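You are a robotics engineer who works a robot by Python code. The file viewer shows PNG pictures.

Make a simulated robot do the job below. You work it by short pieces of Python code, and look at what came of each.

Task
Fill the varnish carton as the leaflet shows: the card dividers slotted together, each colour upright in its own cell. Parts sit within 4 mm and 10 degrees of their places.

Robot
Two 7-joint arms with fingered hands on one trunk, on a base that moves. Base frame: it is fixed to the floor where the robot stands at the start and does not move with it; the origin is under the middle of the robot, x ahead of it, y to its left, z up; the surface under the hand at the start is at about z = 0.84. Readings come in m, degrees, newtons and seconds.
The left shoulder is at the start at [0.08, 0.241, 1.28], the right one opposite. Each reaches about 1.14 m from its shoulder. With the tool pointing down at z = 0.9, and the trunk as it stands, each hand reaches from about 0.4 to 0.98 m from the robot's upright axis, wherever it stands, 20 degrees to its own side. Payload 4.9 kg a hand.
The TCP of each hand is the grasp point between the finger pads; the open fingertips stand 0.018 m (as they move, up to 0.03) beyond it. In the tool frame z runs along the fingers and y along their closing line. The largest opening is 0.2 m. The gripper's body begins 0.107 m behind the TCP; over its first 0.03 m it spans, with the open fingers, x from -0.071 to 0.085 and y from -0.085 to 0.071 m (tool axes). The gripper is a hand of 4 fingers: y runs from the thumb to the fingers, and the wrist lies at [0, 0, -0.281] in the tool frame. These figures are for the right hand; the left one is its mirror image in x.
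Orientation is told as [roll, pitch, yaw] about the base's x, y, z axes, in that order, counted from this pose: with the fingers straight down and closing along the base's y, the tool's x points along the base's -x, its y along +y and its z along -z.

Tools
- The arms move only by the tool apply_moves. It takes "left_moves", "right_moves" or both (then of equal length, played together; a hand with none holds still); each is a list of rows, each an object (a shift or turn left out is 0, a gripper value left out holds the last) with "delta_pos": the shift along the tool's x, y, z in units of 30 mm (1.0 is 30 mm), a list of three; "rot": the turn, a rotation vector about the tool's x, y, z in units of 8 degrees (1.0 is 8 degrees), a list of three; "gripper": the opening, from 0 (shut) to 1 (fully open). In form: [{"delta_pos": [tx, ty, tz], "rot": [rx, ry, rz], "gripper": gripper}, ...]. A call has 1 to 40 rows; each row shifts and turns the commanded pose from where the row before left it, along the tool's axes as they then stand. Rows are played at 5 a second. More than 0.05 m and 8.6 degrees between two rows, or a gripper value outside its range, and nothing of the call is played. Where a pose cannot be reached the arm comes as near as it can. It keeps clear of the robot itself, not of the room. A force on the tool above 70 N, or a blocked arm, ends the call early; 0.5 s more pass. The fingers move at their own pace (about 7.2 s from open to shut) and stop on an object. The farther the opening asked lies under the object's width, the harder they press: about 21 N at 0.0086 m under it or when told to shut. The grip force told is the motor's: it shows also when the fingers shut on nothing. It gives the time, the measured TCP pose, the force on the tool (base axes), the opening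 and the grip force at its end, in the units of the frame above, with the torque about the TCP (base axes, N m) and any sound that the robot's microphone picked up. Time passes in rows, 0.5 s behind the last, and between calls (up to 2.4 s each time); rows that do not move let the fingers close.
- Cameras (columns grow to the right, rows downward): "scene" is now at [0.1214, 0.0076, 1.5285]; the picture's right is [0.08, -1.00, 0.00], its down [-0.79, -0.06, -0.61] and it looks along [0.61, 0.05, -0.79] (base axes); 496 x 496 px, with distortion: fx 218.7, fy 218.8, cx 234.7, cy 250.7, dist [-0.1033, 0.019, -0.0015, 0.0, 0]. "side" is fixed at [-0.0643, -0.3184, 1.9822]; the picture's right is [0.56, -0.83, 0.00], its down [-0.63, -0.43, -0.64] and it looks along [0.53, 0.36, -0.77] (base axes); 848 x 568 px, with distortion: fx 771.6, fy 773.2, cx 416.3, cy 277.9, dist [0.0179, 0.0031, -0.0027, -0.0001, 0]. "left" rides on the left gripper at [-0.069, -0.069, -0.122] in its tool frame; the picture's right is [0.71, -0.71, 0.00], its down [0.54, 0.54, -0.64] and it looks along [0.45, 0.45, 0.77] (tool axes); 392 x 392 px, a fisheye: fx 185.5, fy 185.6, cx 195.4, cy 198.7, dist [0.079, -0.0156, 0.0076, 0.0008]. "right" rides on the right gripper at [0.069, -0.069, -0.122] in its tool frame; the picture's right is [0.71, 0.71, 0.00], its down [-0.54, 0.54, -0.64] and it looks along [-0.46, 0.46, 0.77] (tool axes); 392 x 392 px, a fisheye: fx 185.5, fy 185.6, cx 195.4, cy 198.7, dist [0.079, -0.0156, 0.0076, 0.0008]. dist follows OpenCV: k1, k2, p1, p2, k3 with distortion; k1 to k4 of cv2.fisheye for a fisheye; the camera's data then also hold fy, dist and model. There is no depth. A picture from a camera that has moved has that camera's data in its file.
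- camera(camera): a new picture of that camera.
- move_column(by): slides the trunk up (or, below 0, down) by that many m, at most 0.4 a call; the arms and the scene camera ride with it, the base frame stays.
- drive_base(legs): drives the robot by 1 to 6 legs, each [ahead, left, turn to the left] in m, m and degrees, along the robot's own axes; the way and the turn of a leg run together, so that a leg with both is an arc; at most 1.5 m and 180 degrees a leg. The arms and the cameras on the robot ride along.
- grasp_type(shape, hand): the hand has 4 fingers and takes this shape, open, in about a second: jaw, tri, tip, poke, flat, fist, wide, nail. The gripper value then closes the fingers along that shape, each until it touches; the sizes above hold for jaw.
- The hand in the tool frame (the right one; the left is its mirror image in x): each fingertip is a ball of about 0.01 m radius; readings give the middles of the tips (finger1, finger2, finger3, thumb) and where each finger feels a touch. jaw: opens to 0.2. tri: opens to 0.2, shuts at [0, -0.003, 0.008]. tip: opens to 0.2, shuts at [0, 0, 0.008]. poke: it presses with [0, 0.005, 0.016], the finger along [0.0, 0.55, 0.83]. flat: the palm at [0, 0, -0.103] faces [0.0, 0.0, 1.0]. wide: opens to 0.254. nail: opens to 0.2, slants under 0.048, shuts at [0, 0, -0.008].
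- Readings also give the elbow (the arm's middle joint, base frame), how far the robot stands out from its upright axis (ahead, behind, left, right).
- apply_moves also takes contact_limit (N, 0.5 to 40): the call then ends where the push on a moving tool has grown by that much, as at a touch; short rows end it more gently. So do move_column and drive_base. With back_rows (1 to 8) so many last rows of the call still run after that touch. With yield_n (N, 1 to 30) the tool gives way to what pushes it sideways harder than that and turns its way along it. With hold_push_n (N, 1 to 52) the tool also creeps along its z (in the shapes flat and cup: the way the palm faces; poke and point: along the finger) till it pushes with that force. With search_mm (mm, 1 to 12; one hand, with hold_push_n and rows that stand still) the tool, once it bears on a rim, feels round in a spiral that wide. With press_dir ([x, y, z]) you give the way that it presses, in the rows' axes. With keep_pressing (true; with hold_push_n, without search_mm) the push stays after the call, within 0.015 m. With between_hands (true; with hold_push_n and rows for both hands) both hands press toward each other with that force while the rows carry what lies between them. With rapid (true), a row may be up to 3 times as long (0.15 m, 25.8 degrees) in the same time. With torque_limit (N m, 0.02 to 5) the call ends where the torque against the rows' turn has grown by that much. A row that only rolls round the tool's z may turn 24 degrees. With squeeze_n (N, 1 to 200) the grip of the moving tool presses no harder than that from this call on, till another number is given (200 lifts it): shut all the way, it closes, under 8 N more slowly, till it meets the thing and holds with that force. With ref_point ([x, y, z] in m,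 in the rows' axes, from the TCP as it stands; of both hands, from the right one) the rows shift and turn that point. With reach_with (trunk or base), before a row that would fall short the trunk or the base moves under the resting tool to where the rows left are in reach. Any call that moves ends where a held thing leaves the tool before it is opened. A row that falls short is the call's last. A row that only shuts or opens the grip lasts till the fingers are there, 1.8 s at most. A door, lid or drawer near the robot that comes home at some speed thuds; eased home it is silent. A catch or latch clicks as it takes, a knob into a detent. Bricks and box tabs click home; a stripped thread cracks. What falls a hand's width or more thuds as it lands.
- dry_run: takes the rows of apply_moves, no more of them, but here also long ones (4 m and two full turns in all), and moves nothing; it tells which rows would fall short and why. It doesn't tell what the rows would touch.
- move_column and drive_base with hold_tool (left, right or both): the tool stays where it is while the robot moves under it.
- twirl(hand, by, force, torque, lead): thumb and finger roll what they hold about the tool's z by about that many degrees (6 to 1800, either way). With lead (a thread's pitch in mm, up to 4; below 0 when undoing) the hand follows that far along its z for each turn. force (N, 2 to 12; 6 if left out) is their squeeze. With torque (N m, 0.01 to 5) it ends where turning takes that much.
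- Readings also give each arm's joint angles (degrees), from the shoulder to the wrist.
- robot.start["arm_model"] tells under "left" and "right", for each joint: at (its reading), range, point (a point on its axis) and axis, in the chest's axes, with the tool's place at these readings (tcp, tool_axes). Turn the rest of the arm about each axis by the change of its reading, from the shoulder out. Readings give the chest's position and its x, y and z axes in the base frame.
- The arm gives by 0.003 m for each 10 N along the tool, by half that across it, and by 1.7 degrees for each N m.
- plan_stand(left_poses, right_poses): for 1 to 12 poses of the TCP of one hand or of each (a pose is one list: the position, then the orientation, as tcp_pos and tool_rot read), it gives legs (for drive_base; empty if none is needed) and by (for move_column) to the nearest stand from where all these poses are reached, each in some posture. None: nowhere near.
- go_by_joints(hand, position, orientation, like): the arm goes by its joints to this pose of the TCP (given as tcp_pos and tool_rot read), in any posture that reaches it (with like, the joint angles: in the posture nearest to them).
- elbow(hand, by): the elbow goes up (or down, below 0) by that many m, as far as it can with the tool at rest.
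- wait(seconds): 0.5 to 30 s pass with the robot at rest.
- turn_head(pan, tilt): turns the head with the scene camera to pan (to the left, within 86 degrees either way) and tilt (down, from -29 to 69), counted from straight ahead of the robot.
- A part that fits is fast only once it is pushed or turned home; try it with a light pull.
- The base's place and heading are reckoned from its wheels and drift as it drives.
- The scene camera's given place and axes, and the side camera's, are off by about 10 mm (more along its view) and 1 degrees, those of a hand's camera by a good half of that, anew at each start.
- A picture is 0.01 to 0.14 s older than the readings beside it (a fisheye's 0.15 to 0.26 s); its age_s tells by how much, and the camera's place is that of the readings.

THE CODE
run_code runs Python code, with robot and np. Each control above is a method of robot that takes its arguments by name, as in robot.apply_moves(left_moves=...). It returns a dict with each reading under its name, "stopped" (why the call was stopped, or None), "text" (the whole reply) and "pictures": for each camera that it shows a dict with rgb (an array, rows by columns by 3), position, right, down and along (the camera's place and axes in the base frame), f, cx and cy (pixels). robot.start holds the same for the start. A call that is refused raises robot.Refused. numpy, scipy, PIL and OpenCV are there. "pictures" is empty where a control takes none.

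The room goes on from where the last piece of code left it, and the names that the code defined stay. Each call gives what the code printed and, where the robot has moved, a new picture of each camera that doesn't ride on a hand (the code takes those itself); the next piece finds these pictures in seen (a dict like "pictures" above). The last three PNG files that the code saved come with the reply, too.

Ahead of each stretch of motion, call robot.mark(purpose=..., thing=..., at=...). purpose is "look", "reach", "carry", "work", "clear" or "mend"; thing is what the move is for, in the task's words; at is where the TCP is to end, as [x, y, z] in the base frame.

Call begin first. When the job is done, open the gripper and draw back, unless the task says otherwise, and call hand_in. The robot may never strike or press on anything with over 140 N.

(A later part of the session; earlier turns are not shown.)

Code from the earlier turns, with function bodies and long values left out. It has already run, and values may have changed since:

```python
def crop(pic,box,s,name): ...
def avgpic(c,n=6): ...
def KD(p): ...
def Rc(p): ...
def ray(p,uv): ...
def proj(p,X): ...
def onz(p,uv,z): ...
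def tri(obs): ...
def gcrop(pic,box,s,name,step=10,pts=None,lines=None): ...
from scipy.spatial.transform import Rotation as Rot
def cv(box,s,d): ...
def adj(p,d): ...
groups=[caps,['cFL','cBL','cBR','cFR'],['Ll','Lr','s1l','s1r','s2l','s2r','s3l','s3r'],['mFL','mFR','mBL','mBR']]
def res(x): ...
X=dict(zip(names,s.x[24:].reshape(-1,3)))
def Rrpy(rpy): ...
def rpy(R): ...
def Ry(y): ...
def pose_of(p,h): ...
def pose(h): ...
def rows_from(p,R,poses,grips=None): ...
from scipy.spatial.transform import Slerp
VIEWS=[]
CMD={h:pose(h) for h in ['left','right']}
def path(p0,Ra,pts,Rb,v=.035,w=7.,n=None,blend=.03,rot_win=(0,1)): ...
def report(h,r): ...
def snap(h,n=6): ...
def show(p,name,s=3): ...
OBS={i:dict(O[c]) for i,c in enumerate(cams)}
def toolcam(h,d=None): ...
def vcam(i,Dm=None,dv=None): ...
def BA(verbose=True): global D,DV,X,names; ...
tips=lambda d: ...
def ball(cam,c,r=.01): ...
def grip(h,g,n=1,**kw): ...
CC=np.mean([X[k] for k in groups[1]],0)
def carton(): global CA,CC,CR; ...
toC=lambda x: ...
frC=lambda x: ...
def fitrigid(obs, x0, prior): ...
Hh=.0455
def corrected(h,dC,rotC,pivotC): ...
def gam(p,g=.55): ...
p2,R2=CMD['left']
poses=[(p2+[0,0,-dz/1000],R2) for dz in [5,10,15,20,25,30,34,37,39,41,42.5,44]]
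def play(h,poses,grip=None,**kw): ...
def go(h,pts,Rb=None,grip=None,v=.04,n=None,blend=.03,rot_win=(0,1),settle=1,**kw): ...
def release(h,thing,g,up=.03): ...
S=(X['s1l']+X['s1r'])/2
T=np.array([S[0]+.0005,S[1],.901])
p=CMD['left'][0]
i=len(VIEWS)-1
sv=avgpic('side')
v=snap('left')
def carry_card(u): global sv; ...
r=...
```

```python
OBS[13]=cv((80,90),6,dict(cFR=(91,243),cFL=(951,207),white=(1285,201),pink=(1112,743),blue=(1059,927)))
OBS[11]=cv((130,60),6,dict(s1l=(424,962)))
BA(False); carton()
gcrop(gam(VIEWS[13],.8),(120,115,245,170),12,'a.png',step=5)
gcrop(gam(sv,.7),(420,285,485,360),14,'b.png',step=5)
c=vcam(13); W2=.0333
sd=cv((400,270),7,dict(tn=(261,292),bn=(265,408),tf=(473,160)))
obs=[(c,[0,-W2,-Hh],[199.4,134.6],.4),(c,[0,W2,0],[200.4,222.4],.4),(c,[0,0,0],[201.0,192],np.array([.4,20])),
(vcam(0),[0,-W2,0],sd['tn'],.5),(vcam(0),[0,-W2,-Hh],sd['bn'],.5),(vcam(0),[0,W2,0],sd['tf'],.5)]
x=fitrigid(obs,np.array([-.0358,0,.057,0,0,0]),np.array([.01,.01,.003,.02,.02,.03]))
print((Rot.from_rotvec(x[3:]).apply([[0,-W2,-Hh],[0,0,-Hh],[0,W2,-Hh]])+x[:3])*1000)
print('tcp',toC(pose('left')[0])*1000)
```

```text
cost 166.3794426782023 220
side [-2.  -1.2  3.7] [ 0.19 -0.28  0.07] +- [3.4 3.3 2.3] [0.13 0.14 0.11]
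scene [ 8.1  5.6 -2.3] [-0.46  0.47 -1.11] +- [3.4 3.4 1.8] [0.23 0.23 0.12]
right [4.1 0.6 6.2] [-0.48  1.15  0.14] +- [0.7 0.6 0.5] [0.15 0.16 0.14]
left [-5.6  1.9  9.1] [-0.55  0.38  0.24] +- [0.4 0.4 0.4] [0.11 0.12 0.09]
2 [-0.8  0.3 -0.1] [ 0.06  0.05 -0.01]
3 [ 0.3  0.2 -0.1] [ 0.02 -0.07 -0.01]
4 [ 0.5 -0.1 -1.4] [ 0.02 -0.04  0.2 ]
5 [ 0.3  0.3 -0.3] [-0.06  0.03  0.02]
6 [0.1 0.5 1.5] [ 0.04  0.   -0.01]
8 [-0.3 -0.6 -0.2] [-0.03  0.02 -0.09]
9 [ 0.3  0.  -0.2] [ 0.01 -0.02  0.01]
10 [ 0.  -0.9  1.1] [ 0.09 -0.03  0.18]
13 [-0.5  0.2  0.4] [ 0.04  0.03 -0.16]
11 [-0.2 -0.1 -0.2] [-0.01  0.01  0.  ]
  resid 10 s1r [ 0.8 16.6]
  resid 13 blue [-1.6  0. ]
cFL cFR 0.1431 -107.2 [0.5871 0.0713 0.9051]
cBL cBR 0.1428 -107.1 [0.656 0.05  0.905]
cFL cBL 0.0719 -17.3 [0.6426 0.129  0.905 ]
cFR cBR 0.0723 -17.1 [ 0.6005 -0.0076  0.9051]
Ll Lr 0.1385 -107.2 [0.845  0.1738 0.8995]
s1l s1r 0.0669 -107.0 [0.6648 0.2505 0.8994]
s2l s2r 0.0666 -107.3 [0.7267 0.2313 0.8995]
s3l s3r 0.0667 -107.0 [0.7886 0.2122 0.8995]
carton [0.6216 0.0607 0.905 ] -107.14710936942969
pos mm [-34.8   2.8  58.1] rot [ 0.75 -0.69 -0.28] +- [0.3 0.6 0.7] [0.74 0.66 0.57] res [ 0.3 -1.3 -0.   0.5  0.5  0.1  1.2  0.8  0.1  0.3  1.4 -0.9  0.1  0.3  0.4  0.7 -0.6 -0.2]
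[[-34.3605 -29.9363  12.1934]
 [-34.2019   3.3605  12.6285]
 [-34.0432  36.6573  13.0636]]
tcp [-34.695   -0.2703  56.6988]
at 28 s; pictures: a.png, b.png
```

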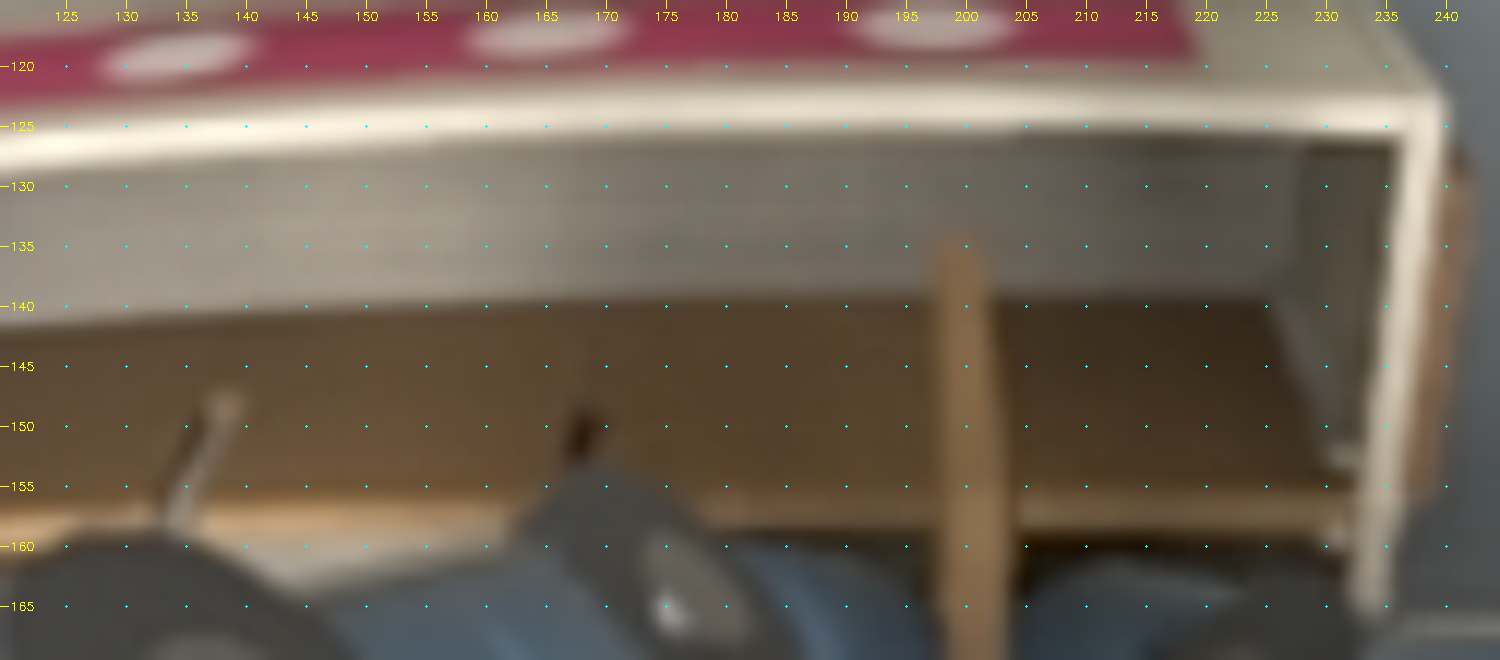

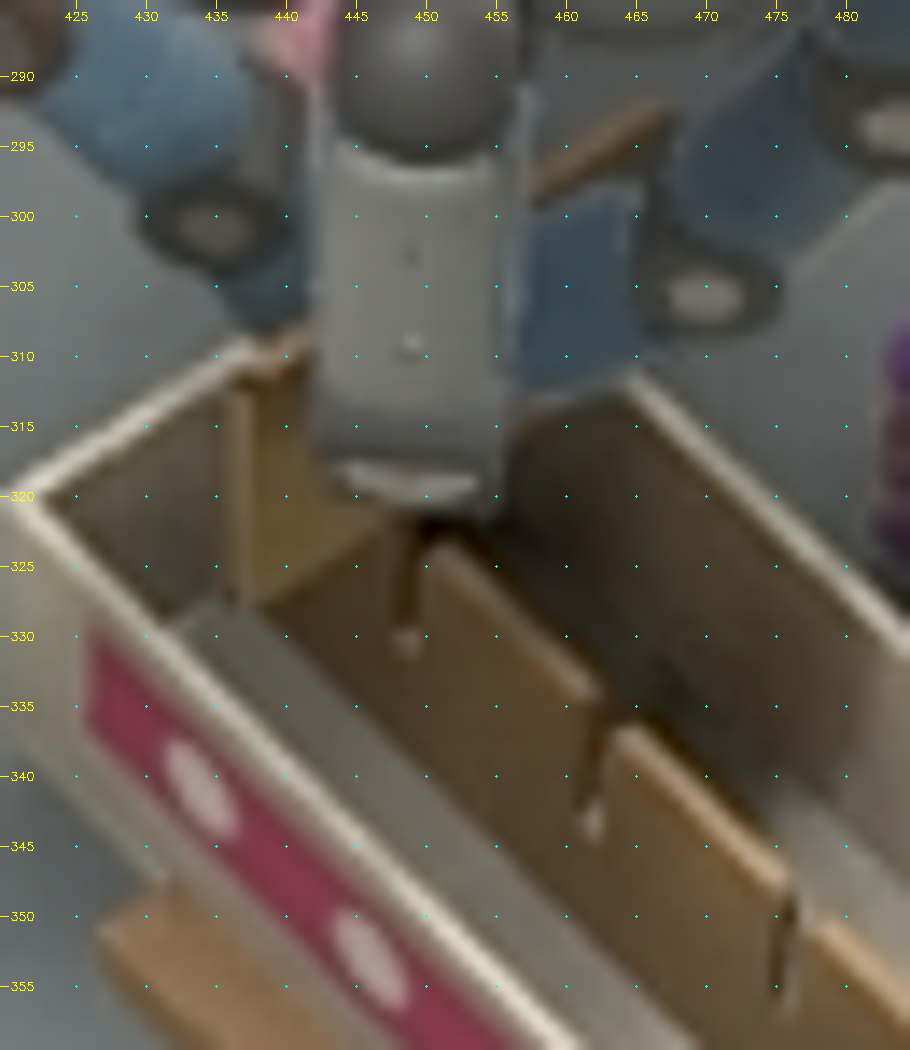

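```python
OBS[10].pop('s1r'); OBS[13].pop('blue'); BA(False); carton()
c=vcam(13); s0=vcam(0)
print('slot tops',toC(onz(c,[[134.3,158.3],[215,157.1],[150,157.9],[106.3,159.7]],CC[2]-.0025))*1000)
print('slot bottoms',toC(onz(c,[[138.3,148.3],[168.6,147.6]],CC[2]-.0255))*1000)
print('floor line',toC(onz(c,[[215,139.2],[150,140.2]],CC[2]-.048))*1000)
print('side slot bottoms',toC(onz(s0,[[448.6,330.3],[461.8,343.3],[475.6,356.3]],CC[2]-.0255))*1000)
print('rim',toC(onz(c,[[200,123.6],[150,125.2],[235.3,146]],CC[2]))*1000)
obs=[(c,[0,-W2,-Hh],[199.5,134.3],.4),(c,[0,W2,0],[200.4,222.4],.4),(c,[0,0,0],[201.0,192],np.array([.4,20])),
(s0,[0,-W2,0],[436.7,311.8],.5),(s0,[0,-W2,-Hh],[436.6,327.8],.5),(s0,[0,W2,0],[466.8,292.2],.5)]
x=fitrigid(obs,np.array([-.0358,0,.057,0,0,0]),np.array([.01,.01,.003,.02,.02,.03]))
print((Rot.from_rotvec(x[3:]).apply([[0,-W2,-Hh],[0,0,-Hh],[0,W2,-Hh]])+x[:3])*1000)
x=fitrigid(obs[:3],np.array([-.0358,0,.056,0,0,0]),np.array([.01,.01,.001,.02,.02,.03]))
print((Rot.from_rotvec(x[3:]).apply([[0,-W2,-Hh],[0,0,-Hh],[0,W2,-Hh]])+x[:3])*1000)
```

```text
cost 70.76959179743281 216
side [-2.  -2.   3.5] [ 0.16 -0.28  0.07] +- [3.4 3.3 2.3] [0.13 0.14 0.11]
scene [ 7.8  5.3 -2.5] [-0.47  0.49 -1.11] +- [3.4 3.4 1.8] [0.23 0.23 0.12]
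right [4.1 0.6 6.2] [-0.48  1.16  0.14] +- [0.7 0.6 0.5] [0.15 0.16 0.14]
left [-5.7  2.   9.2] [-0.48  0.4   0.26] +- [0.4 0.4 0.4] [0.11 0.12 0.09]
2 [-0.8  0.3 -0. ] [ 0.06  0.05 -0.01]
3 [ 0.3  0.2 -0.2] [ 0.04 -0.05 -0.01]
4 [ 0.4 -0.  -1.1] [ 0.03 -0.04  0.18]
5 [ 0.2  0.2 -0.2] [-0.03  0.04  0.03]
6 [-0.1  0.4  1.8] [ 0.04  0.01 -0.01]
8 [-0.3 -0.7 -0. ] [ 0.01  0.01 -0.06]
9 [ 0.4 -0.  -0.4] [ 0.01 -0.03  0.01]
10 [ 0.4 -0.8  0.3] [-0.04 -0.02  0.02]
13 [-0.4  0.3  0.6] [ 0.03  0.02 -0.04]
11 [-0.2 -0.1 -0.1] [-0.01  0.01  0.  ]
cFL cFR 0.1431 -107.1 [0.5872 0.0713 0.9053]
cBL cBR 0.1428 -107.0 [0.6559 0.0499 0.9051]
cFL cBL 0.0719 -17.4 [0.6425 0.1289 0.9052]
cFR cBR 0.072 -17.2 [ 0.6006 -0.0077  0.9052]
Ll Lr 0.1383 -107.2 [0.8448 0.1736 0.8998]
s1l s1r 0.0668 -107.2 [0.6646 0.2504 0.8998]
s2l s2r 0.0666 -107.3 [0.7266 0.2312 0.8998]
s3l s3r 0.0667 -107.0 [0.7885 0.212  0.8998]
carton [0.6215 0.0606 0.9052] -107.09466170354386
slot tops [[ 35.3762   1.105   -2.5   ]
 [-51.7048   1.5115  -2.5   ]
 [ 17.7908   1.371   -2.5   ]
 [ 68.8582   0.9724  -2.5   ]]
slot bottoms [[ 36.4214   0.0197 -25.5   ]
 [  0.0662   0.5995 -25.5   ]]
floor line [[-56.0742  -0.1868 -48.    ]
 [ 26.5546  -0.3065 -48.    ]]
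side slot bottoms [[-39.3393   0.4081 -25.5   ]
 [ -3.5394   0.3146 -25.5   ]
 [ 31.9644   1.025  -25.5   ]]
rim [[-35.2788 -35.8916   0.    ]
 [ 12.4747 -35.6464   0.    ]
 [-71.5233 -12.918    0.    ]]
pos mm [-34.9   2.1  58.6] rot [ 1.03 -0.27 -0.05] +- [0.3 0.6 0.7] [0.74 0.66 0.57] res [ 0.5 -1.6  0.1  0.5  0.3  0.1  0.9  0.   1.1  0.3  1.3 -0.6  0.1  0.2  0.5  0.9 -0.2 -0. ]
[[-34.6722 -30.3984  12.5147]
 [-34.6458   2.8962  13.1111]
 [-34.6193  36.1909  13.7076]]
pos mm [-34.8   4.   56.8] rot [ 0.14 -0.21  0.16] +- [0.3 0.8 0.7] [1.14 0.74 0.65] res [ 0.1  0.4  0.  -0.6 -0.1  0.1  0.1  0.4  0.8  0.1 -0.2  0.1]
[[-34.5748 -29.1427  11.2269]
 [-34.6672   4.1571  11.306 ]
 [-34.7596  37.4569  11.3851]]
at 28 s; pictures: none, as the robot has not moved
```

```python
def look_card(box=(120,105,260,235)):
    global sv
    v=snap('left'); i=len(VIEWS)-1
    gcrop(gam(v,.7),box,9,'a.png',step=5 if box[2]-box[0]<150 else 10,pts=proj(vcam(i),[X[k] for k in groups[1]]+[frC([uu,.0012,-.0025]) for uu in (-.0358,0,.0358)]))
    sv=avgpic('side'); gcrop(gam(sv,.7),(410,285,520,395),8,'b.png')
p2,R2=corrected('left',[-1.1,-2.8,0],[-.3,.2,0],[-35,3,12])
r=play('left',[(p2+[0,0,-dz/1000],R2) for dz in [3,7,10,13,16,20,24,28,31]],contact_limit=2.5)
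look_card()
```

```text
t 30.3 stop None | cam-pose [0.6296 0.0965 0.9318] [  -0.35    0.26 -152.11] | read [0.6275, 0.0978, 0.931] [-0.4, 0.3, -152.1] | cmd [0.6299 0.0963 0.931 ] [  -0.35   -0.07 -152.11]
   F [0.2, 0.5, -0.3] M [0.0, -0.04, 0.0] open 0.0073 grip 10.2 {'left_touch': [[-0.0079, -0.0041, 0.0077], [0.0026, 0.0072, 0.0084], [0.0056, 0.0025, 0.0086], [-0.0023, -0.007, 0.0074]]}
view 14 left
at 30 s; pictures: scene, side, a.png, b.png
```

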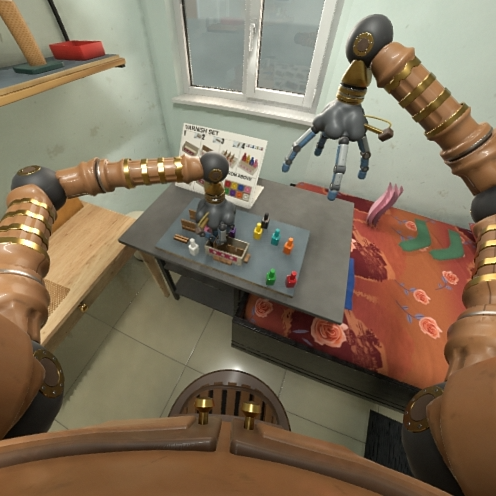

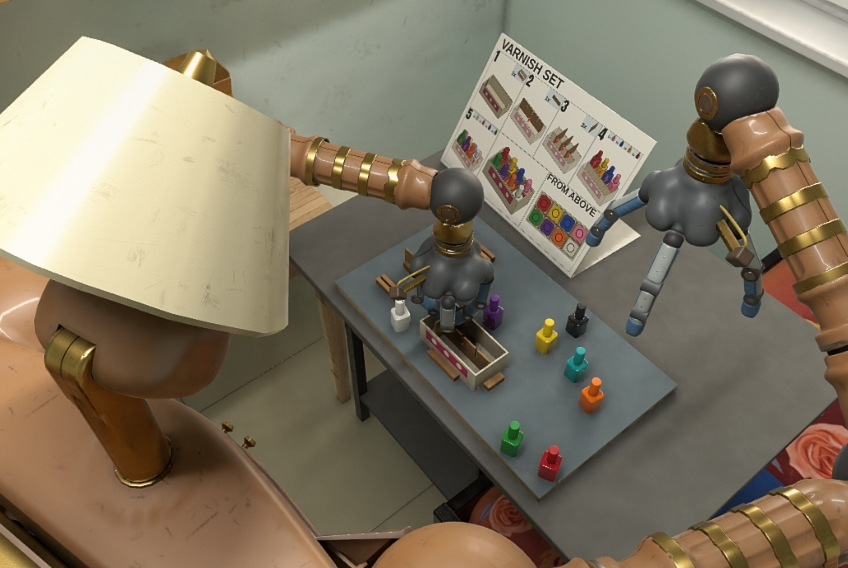

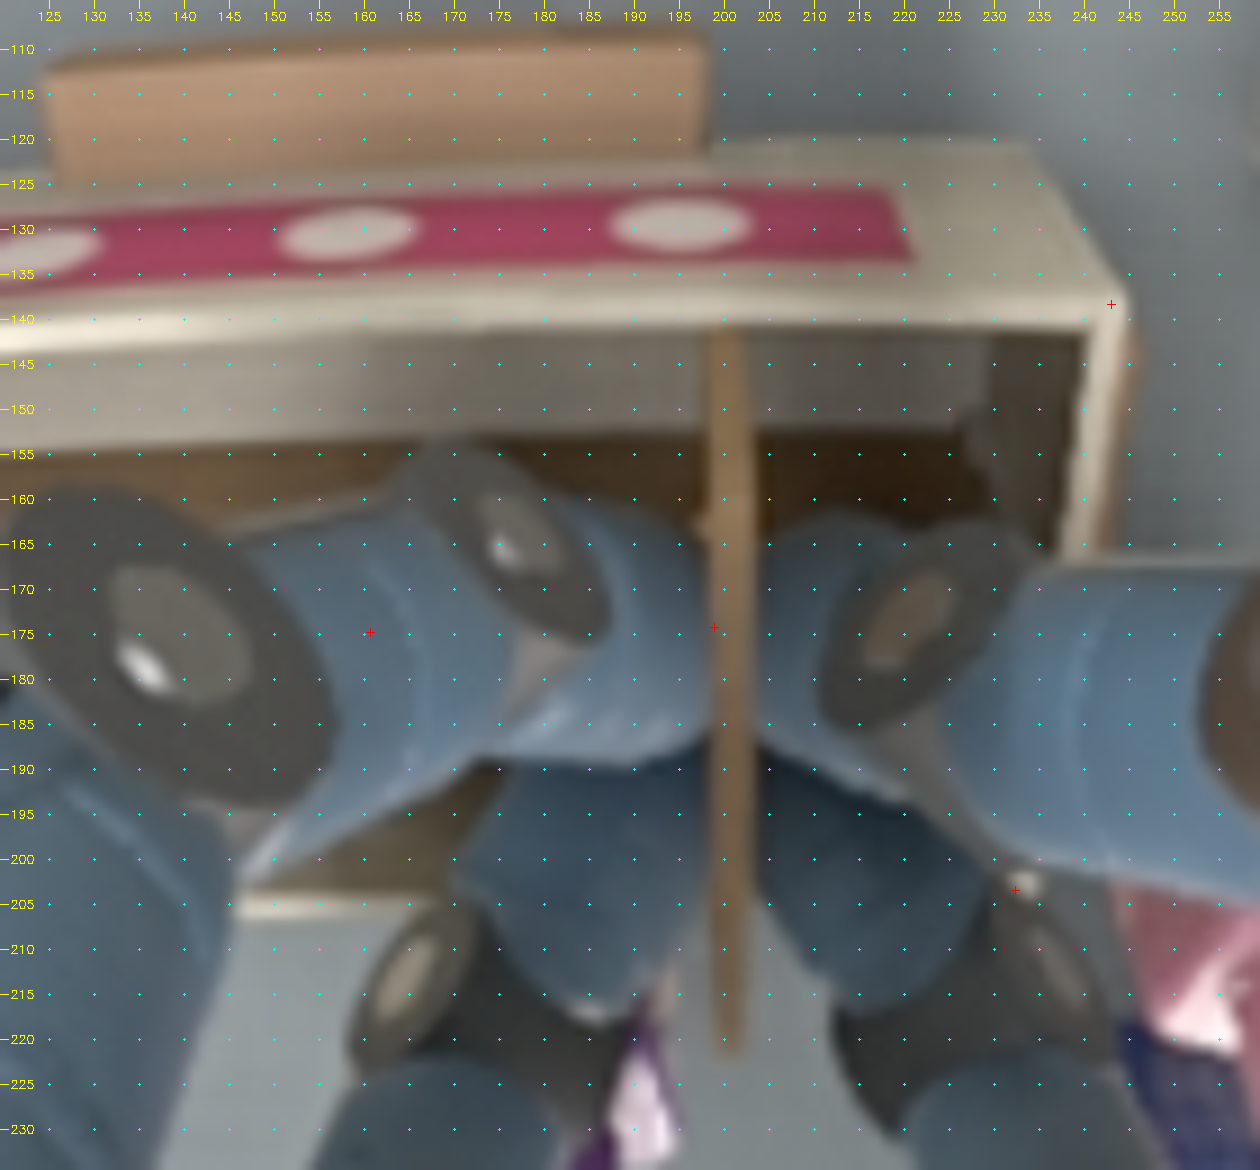

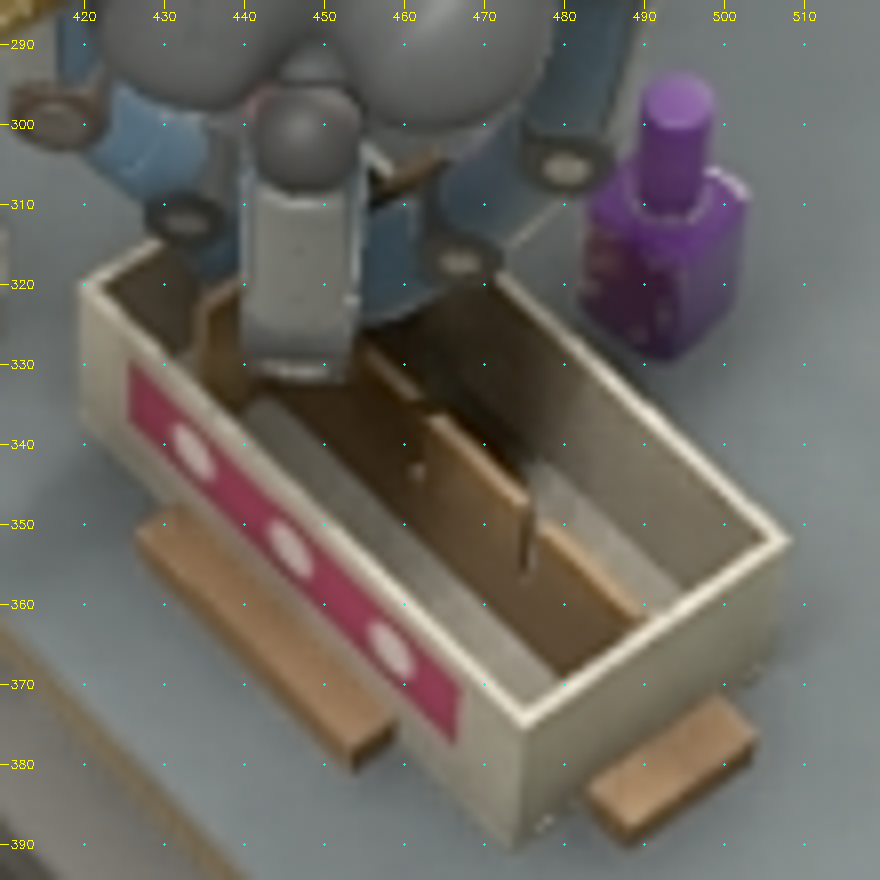

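```python
p2,R2=corrected('left',[.8,0,0],[0,0,0],[-35,3,12])
r=play('left',[(p2+[0,0,-dz/1000],R2) for dz in [2,4,6,8,10,12,14,16,18,20]],contact_limit=3)
look_card()
```

```text
t 31.9 stop stopped in row 5 (left hand): the force on the tool changed by as much as was asked; the commanded pose now lies on the row's line, as far along as the tool got | cam-pose [0.6291 0.0959 0.9256] [  -0.42    0.31 -152.12] | read [0.6271, 0.0969, 0.9252] [-0.4, 0.3, -152.1] | cmd [0.6297 0.0955 0.9254] [  -0.35   -0.07 -152.11]
   F [-0.2, -0.9, -1.1] M [0.02, -0.03, 0.01] open 0.0075 grip 9.7 {'left_touch': [[-0.0081, -0.003, 0.0063], [0.0038, 0.0077, 0.0075], [0.0056, 0.0014, 0.0081], [-0.0018, -0.0067, 0.0067]]}
view 15 left
at 32 s; pictures: scene, side, a.png, b.png
```

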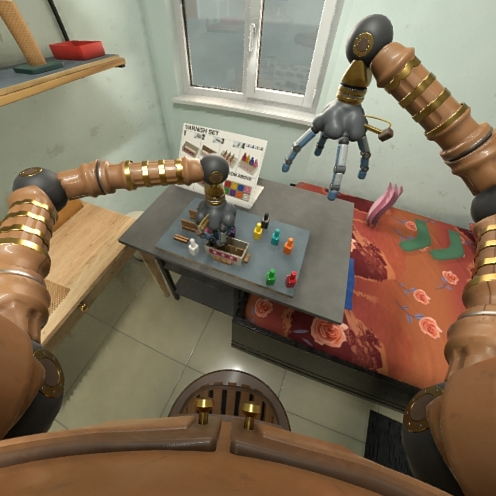

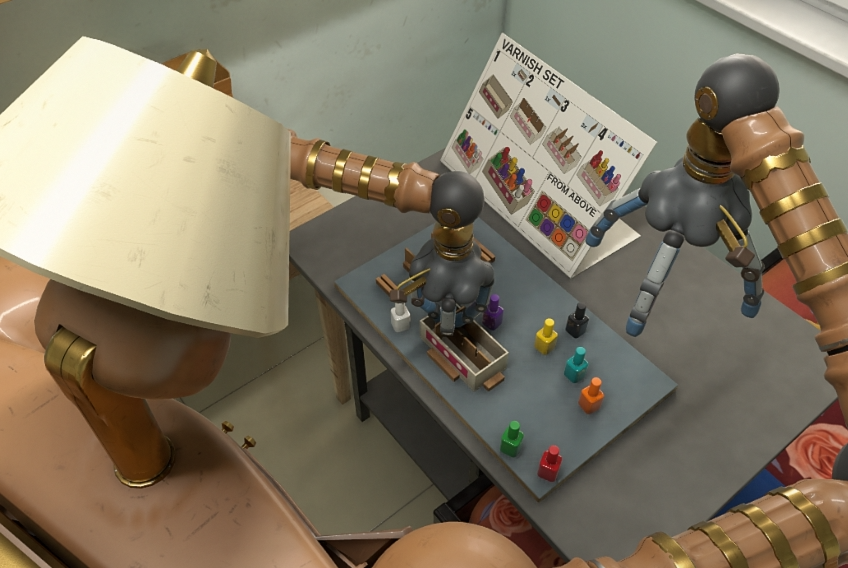

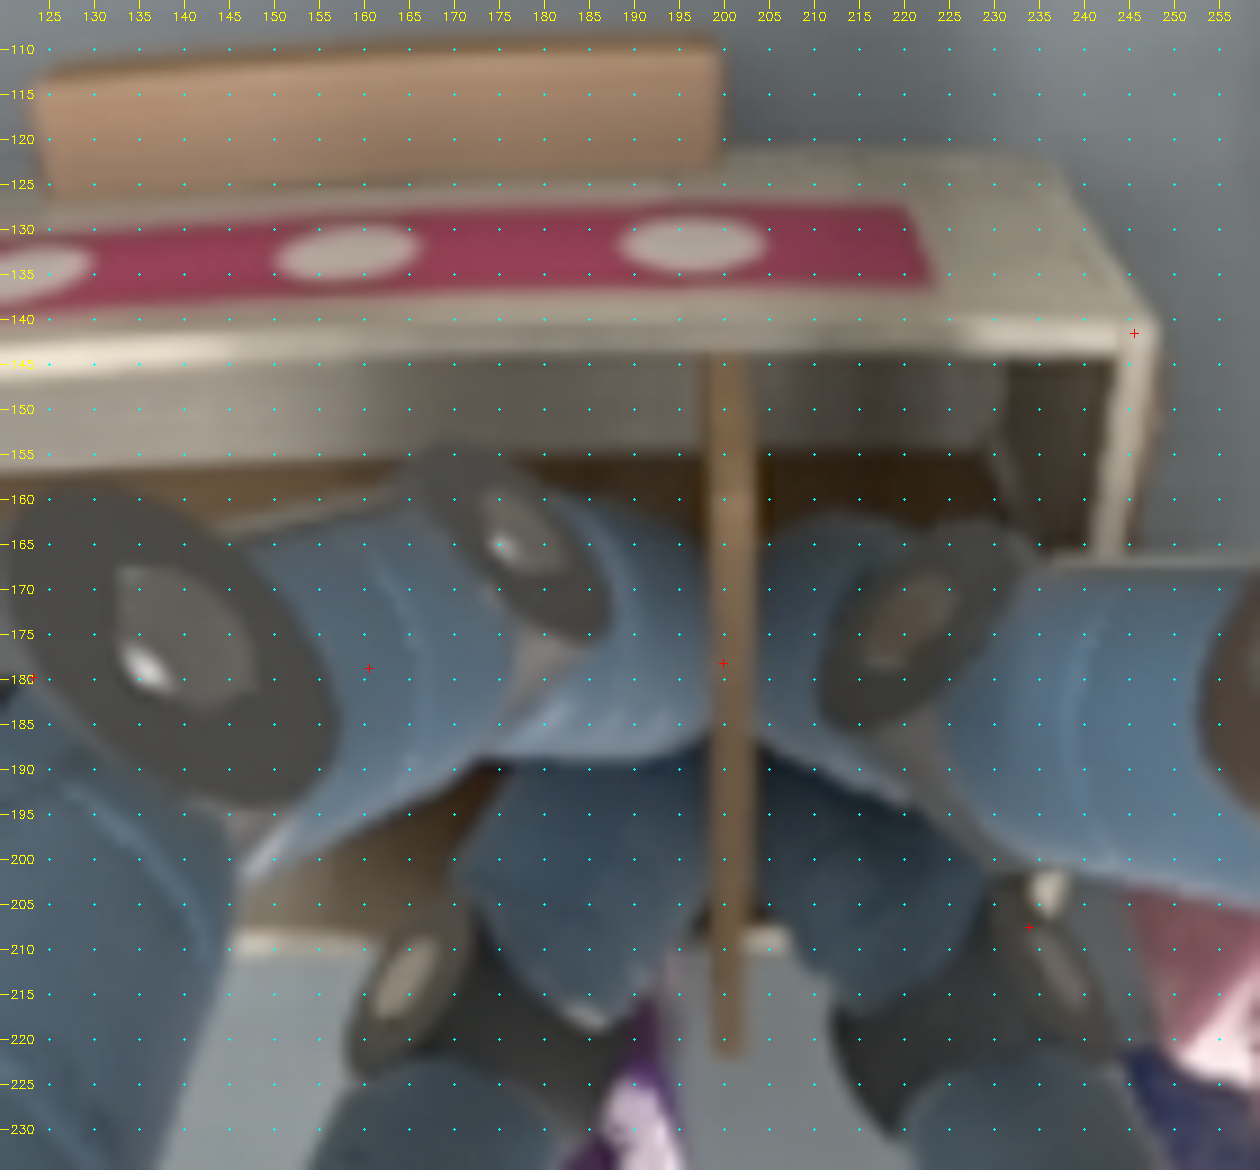

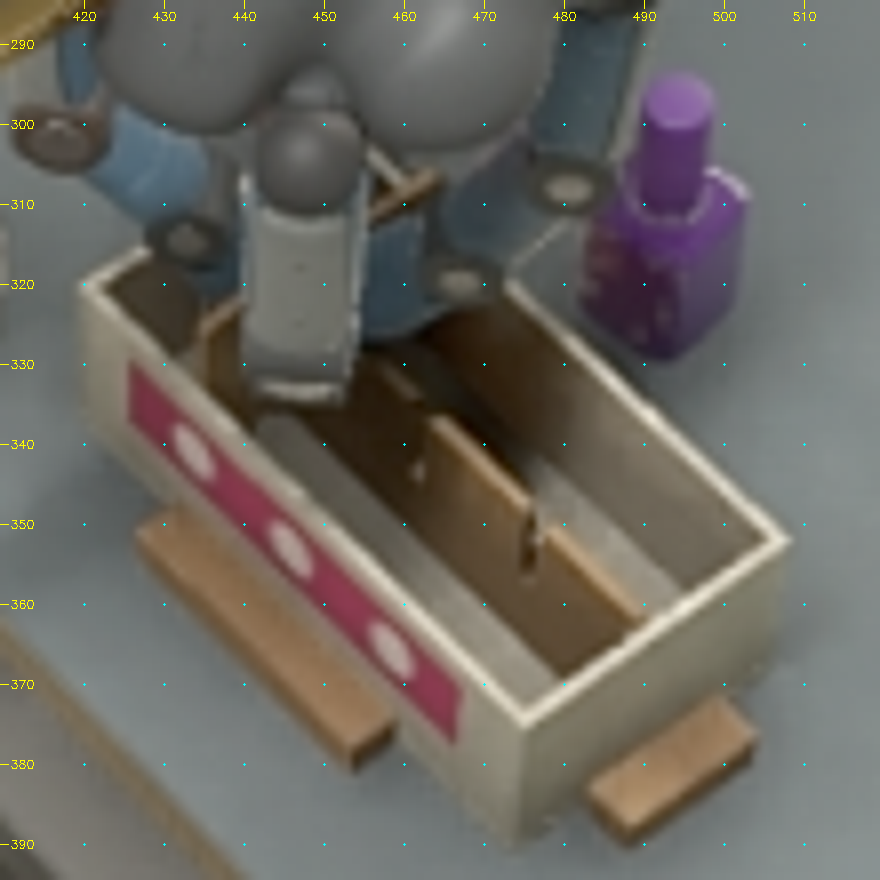

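```python
v=snap('left',16); i=len(VIEWS)-1
gcrop(gam(v,.7),(60,105,270,235),7,'a.png',pts=proj(vcam(i),[X[k] for k in groups[1]]+[frC([uu,.0012,-.0025]) for uu in (-.0358,0,.0358)]))
gcrop(gam(v,.6),(185,135,220,180),22,'b.png',step=5)
c=vcam(i)
print('rim',toC(onz(c,[[210,141.6],[130,144.2],[204,208.9],[152,209.2],[245.8,141.8],[243.2,163],[236,203]],CC[2]))*1000)
print('floor line',toC(onz(c,[[215,154.7],[150,156]],CC[2]-.048))*1000)
zt=CC[2]+.0207
print('card top far, centre, near',toC(onz(c,[[200.4,222.2],[201,192],[201,165]],zt))*1000)
print('card end at rim',toC(onz(c,[[199.8,144]],CC[2]-.002))*1000)
print('tcp',toC(pose('left')[0])*1000)
g=v['rgb'].astype(float)
for row in [146,150,160,175,195,216]: print(row,(g[row-1:row+2,194:208,0]-g[row-1:row+2,194:208,2]).mean(0).round(0))
print(g[140:172,199:202,0].mean(1).round(0))
sv=avgpic('side',16); gcrop(gam(sv,.55),(420,295,500,370),13,'c.png',step=5,pts=proj(vcam(0),[X[k] for k in groups[1]]+[frC([uu,.0012,-.0025]) for uu in (-.0358,0,.0358)]+[frC([-.0358,vv+.0012,.0207]) for vv in (-W2,W2)]))
```

```text
view 16 left
rim [[-43.1011 -35.3324   0.    ]
 [ 20.9611 -34.9968   0.    ]
 [-40.4468  37.0317   0.    ]
 [ 12.8938  36.8034   0.    ]
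 [-71.9242 -35.8174   0.    ]
 [-72.5635 -16.2289   0.    ]
 [-72.504   29.5312   0.    ]]
floor line [[-54.1881   0.5602 -48.    ]
 [ 18.1487   0.9082 -48.    ]]
card top far, centre, near [[-35.9596  34.2748  20.7   ]
 [-35.7787  -1.2929  20.7   ]
 [-35.3127 -26.0063  20.7   ]]
card end at rim [[-35.205  -32.3879  -2.    ]]
tcp [-35.961   -3.1043  20.3562]
146 [14. 14. 17. 22. 32. 41. 44. 41. 32. 22. 15. 12. 11. 11.]
150 [13. 13. 15. 21. 31. 42. 47. 46. 39. 27. 17. 12. 10.  9.]
160 [18. 19. 19. 23. 32. 43. 52. 55. 52. 42. 30. 22. 19. 17.]
175 [-26. -25. -23. -17.  -2.  18.  35.  41.  35.  19.  -1. -14. -19. -20.]
195 [-20. -20. -18. -12.   2.  20.  33.  37.  31.  18.   3.  -8. -11. -12.]
216 [-0. -2. -4. -2.  6. 20. 32. 32. 20.  6. -4. -7. -7. -7.]
[129. 122. 124. 120.  93.  85.  85.  86.  87.  87.  89.  89.  87.  86.  87.  88.  90.  91.  90.  94. 105. 106. 102.  98.  96.  94.  91.  89.  87.
  86.  85.  84.]
at 32 s; pictures: a.png, b.png, c.png
```

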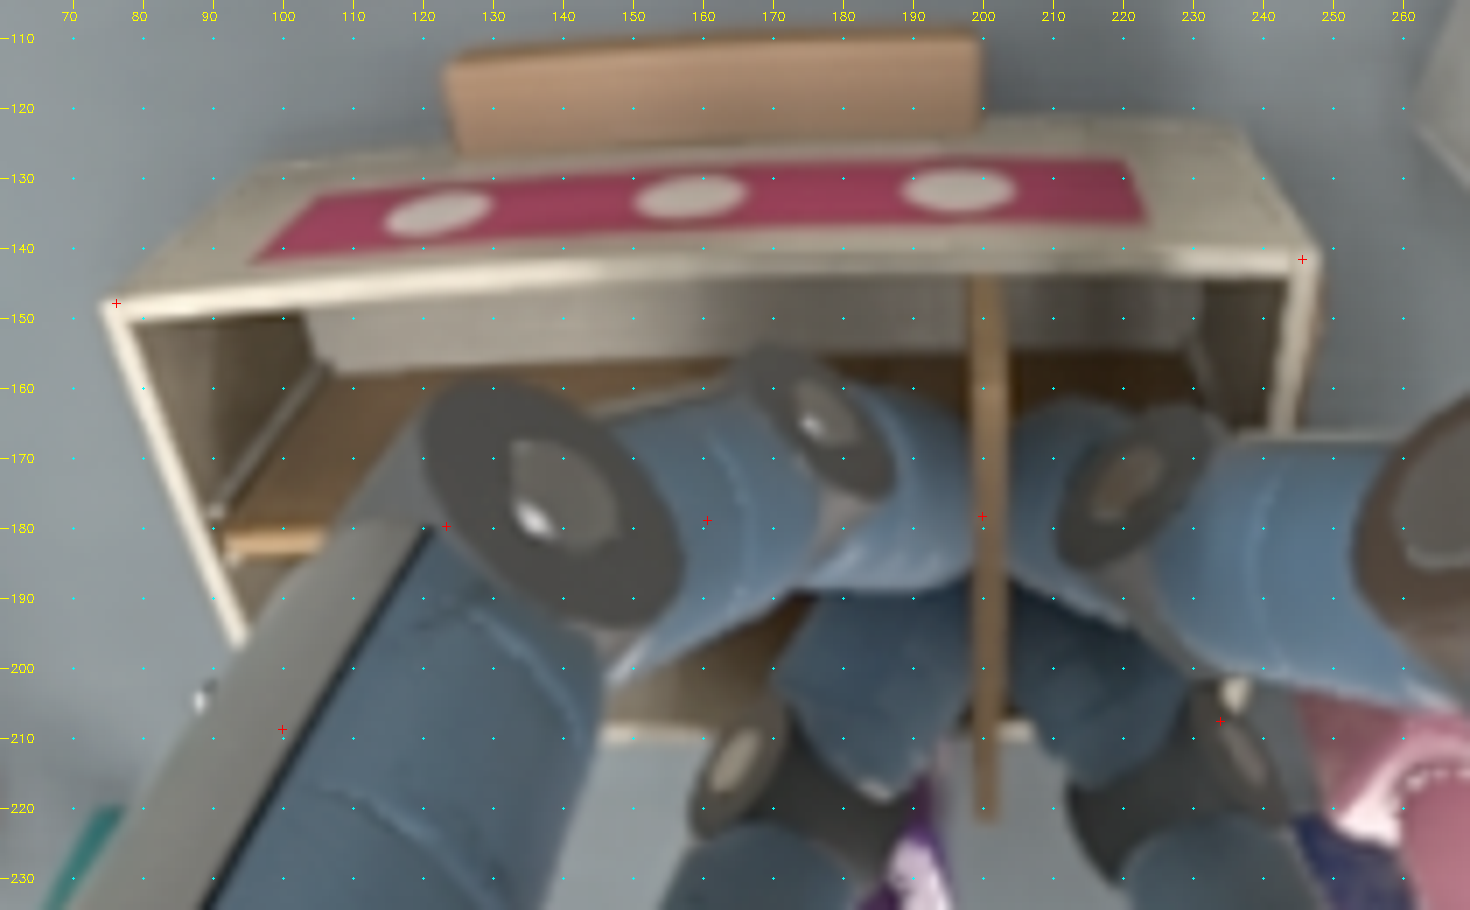

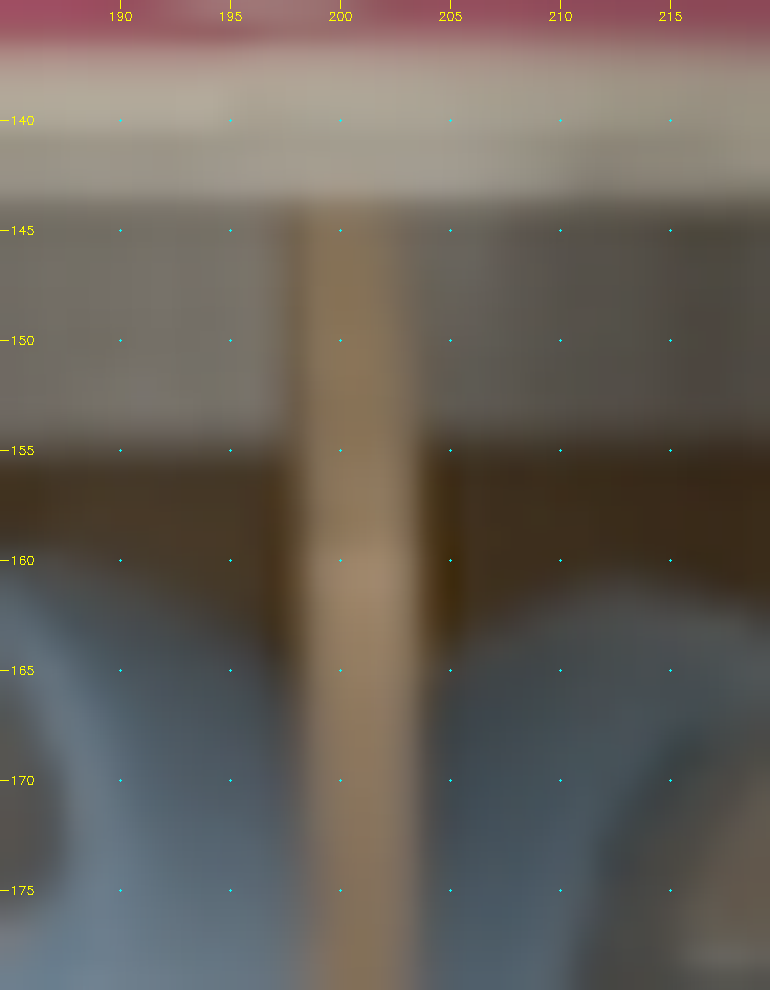

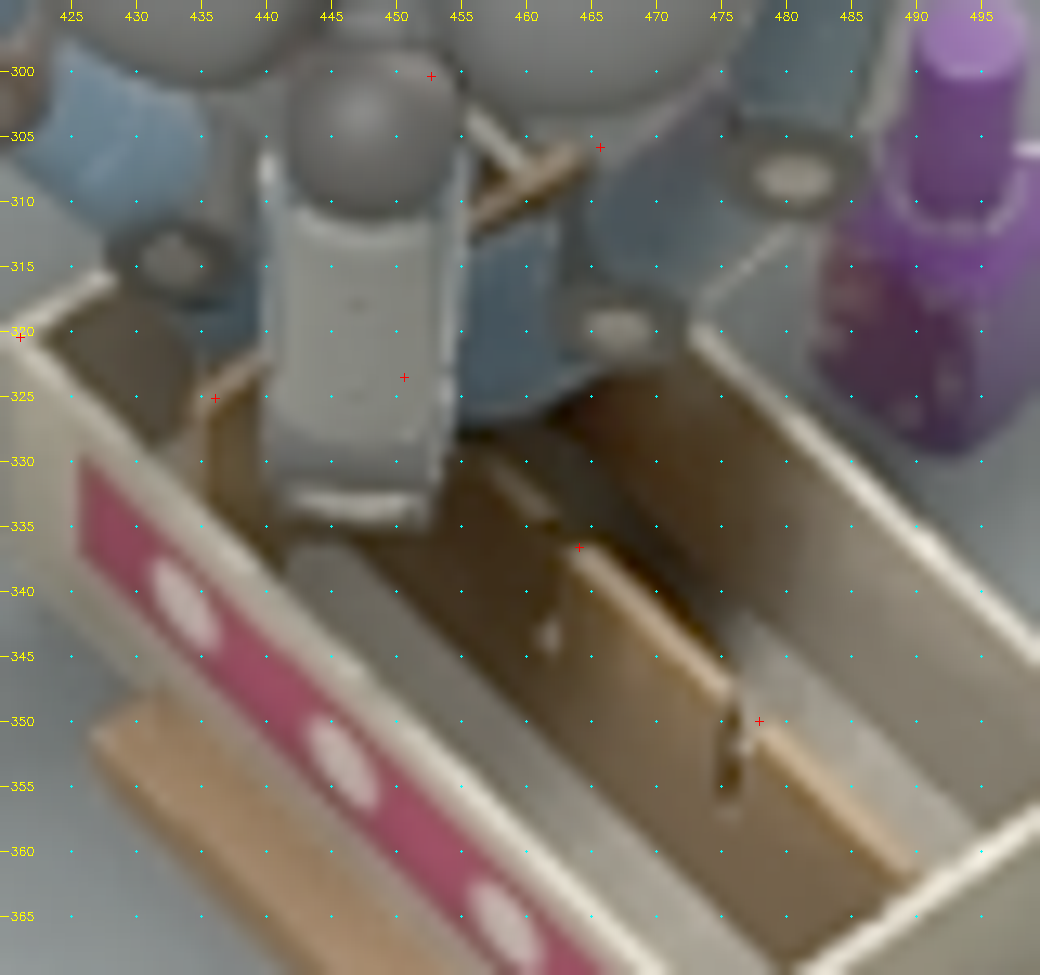

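```python
print('card top near',toC(onz(c,[[201,159.5]],zt))*1000)
p2,R2=corrected('left',[-.7,1.1,0],[0,0,0],[-35,3,12])
r=play('left',[(p2+[0,0,-dz/1000],R2) for dz in [-1,0,2,4,6,8,10,12,14]],contact_limit=3)
look_card((60,105,270,235))
```

```text
card top near [[-35.2336 -30.4817  20.7   ]]
t 33.3 stop stopped in row 5 (left hand): the force on the tool changed by as much as was asked; the commanded pose now lies on the row's line, as far along as the tool got | cam-pose [0.6306 0.0952 0.9247] [  -0.34    0.3  -152.18] | read [0.6285, 0.0971, 0.9231] [-0.4, 0.3, -152.1] | cmd [0.6309 0.0958 0.9239] [  -0.35   -0.07 -152.11]
   F [0.0, 0.4, 0.9] M [0.0, -0.01, -0.01] open 0.0075 grip 9.7 {'left_touch': [[-0.0079, -0.0045, 0.007], [0.003, 0.0069, 0.0071], [0.0058, 0.0014, 0.0083], [-0.0022, -0.0068, 0.0071]]}
view 17 left
at 33 s; pictures: scene, side, a.png, b.png
```

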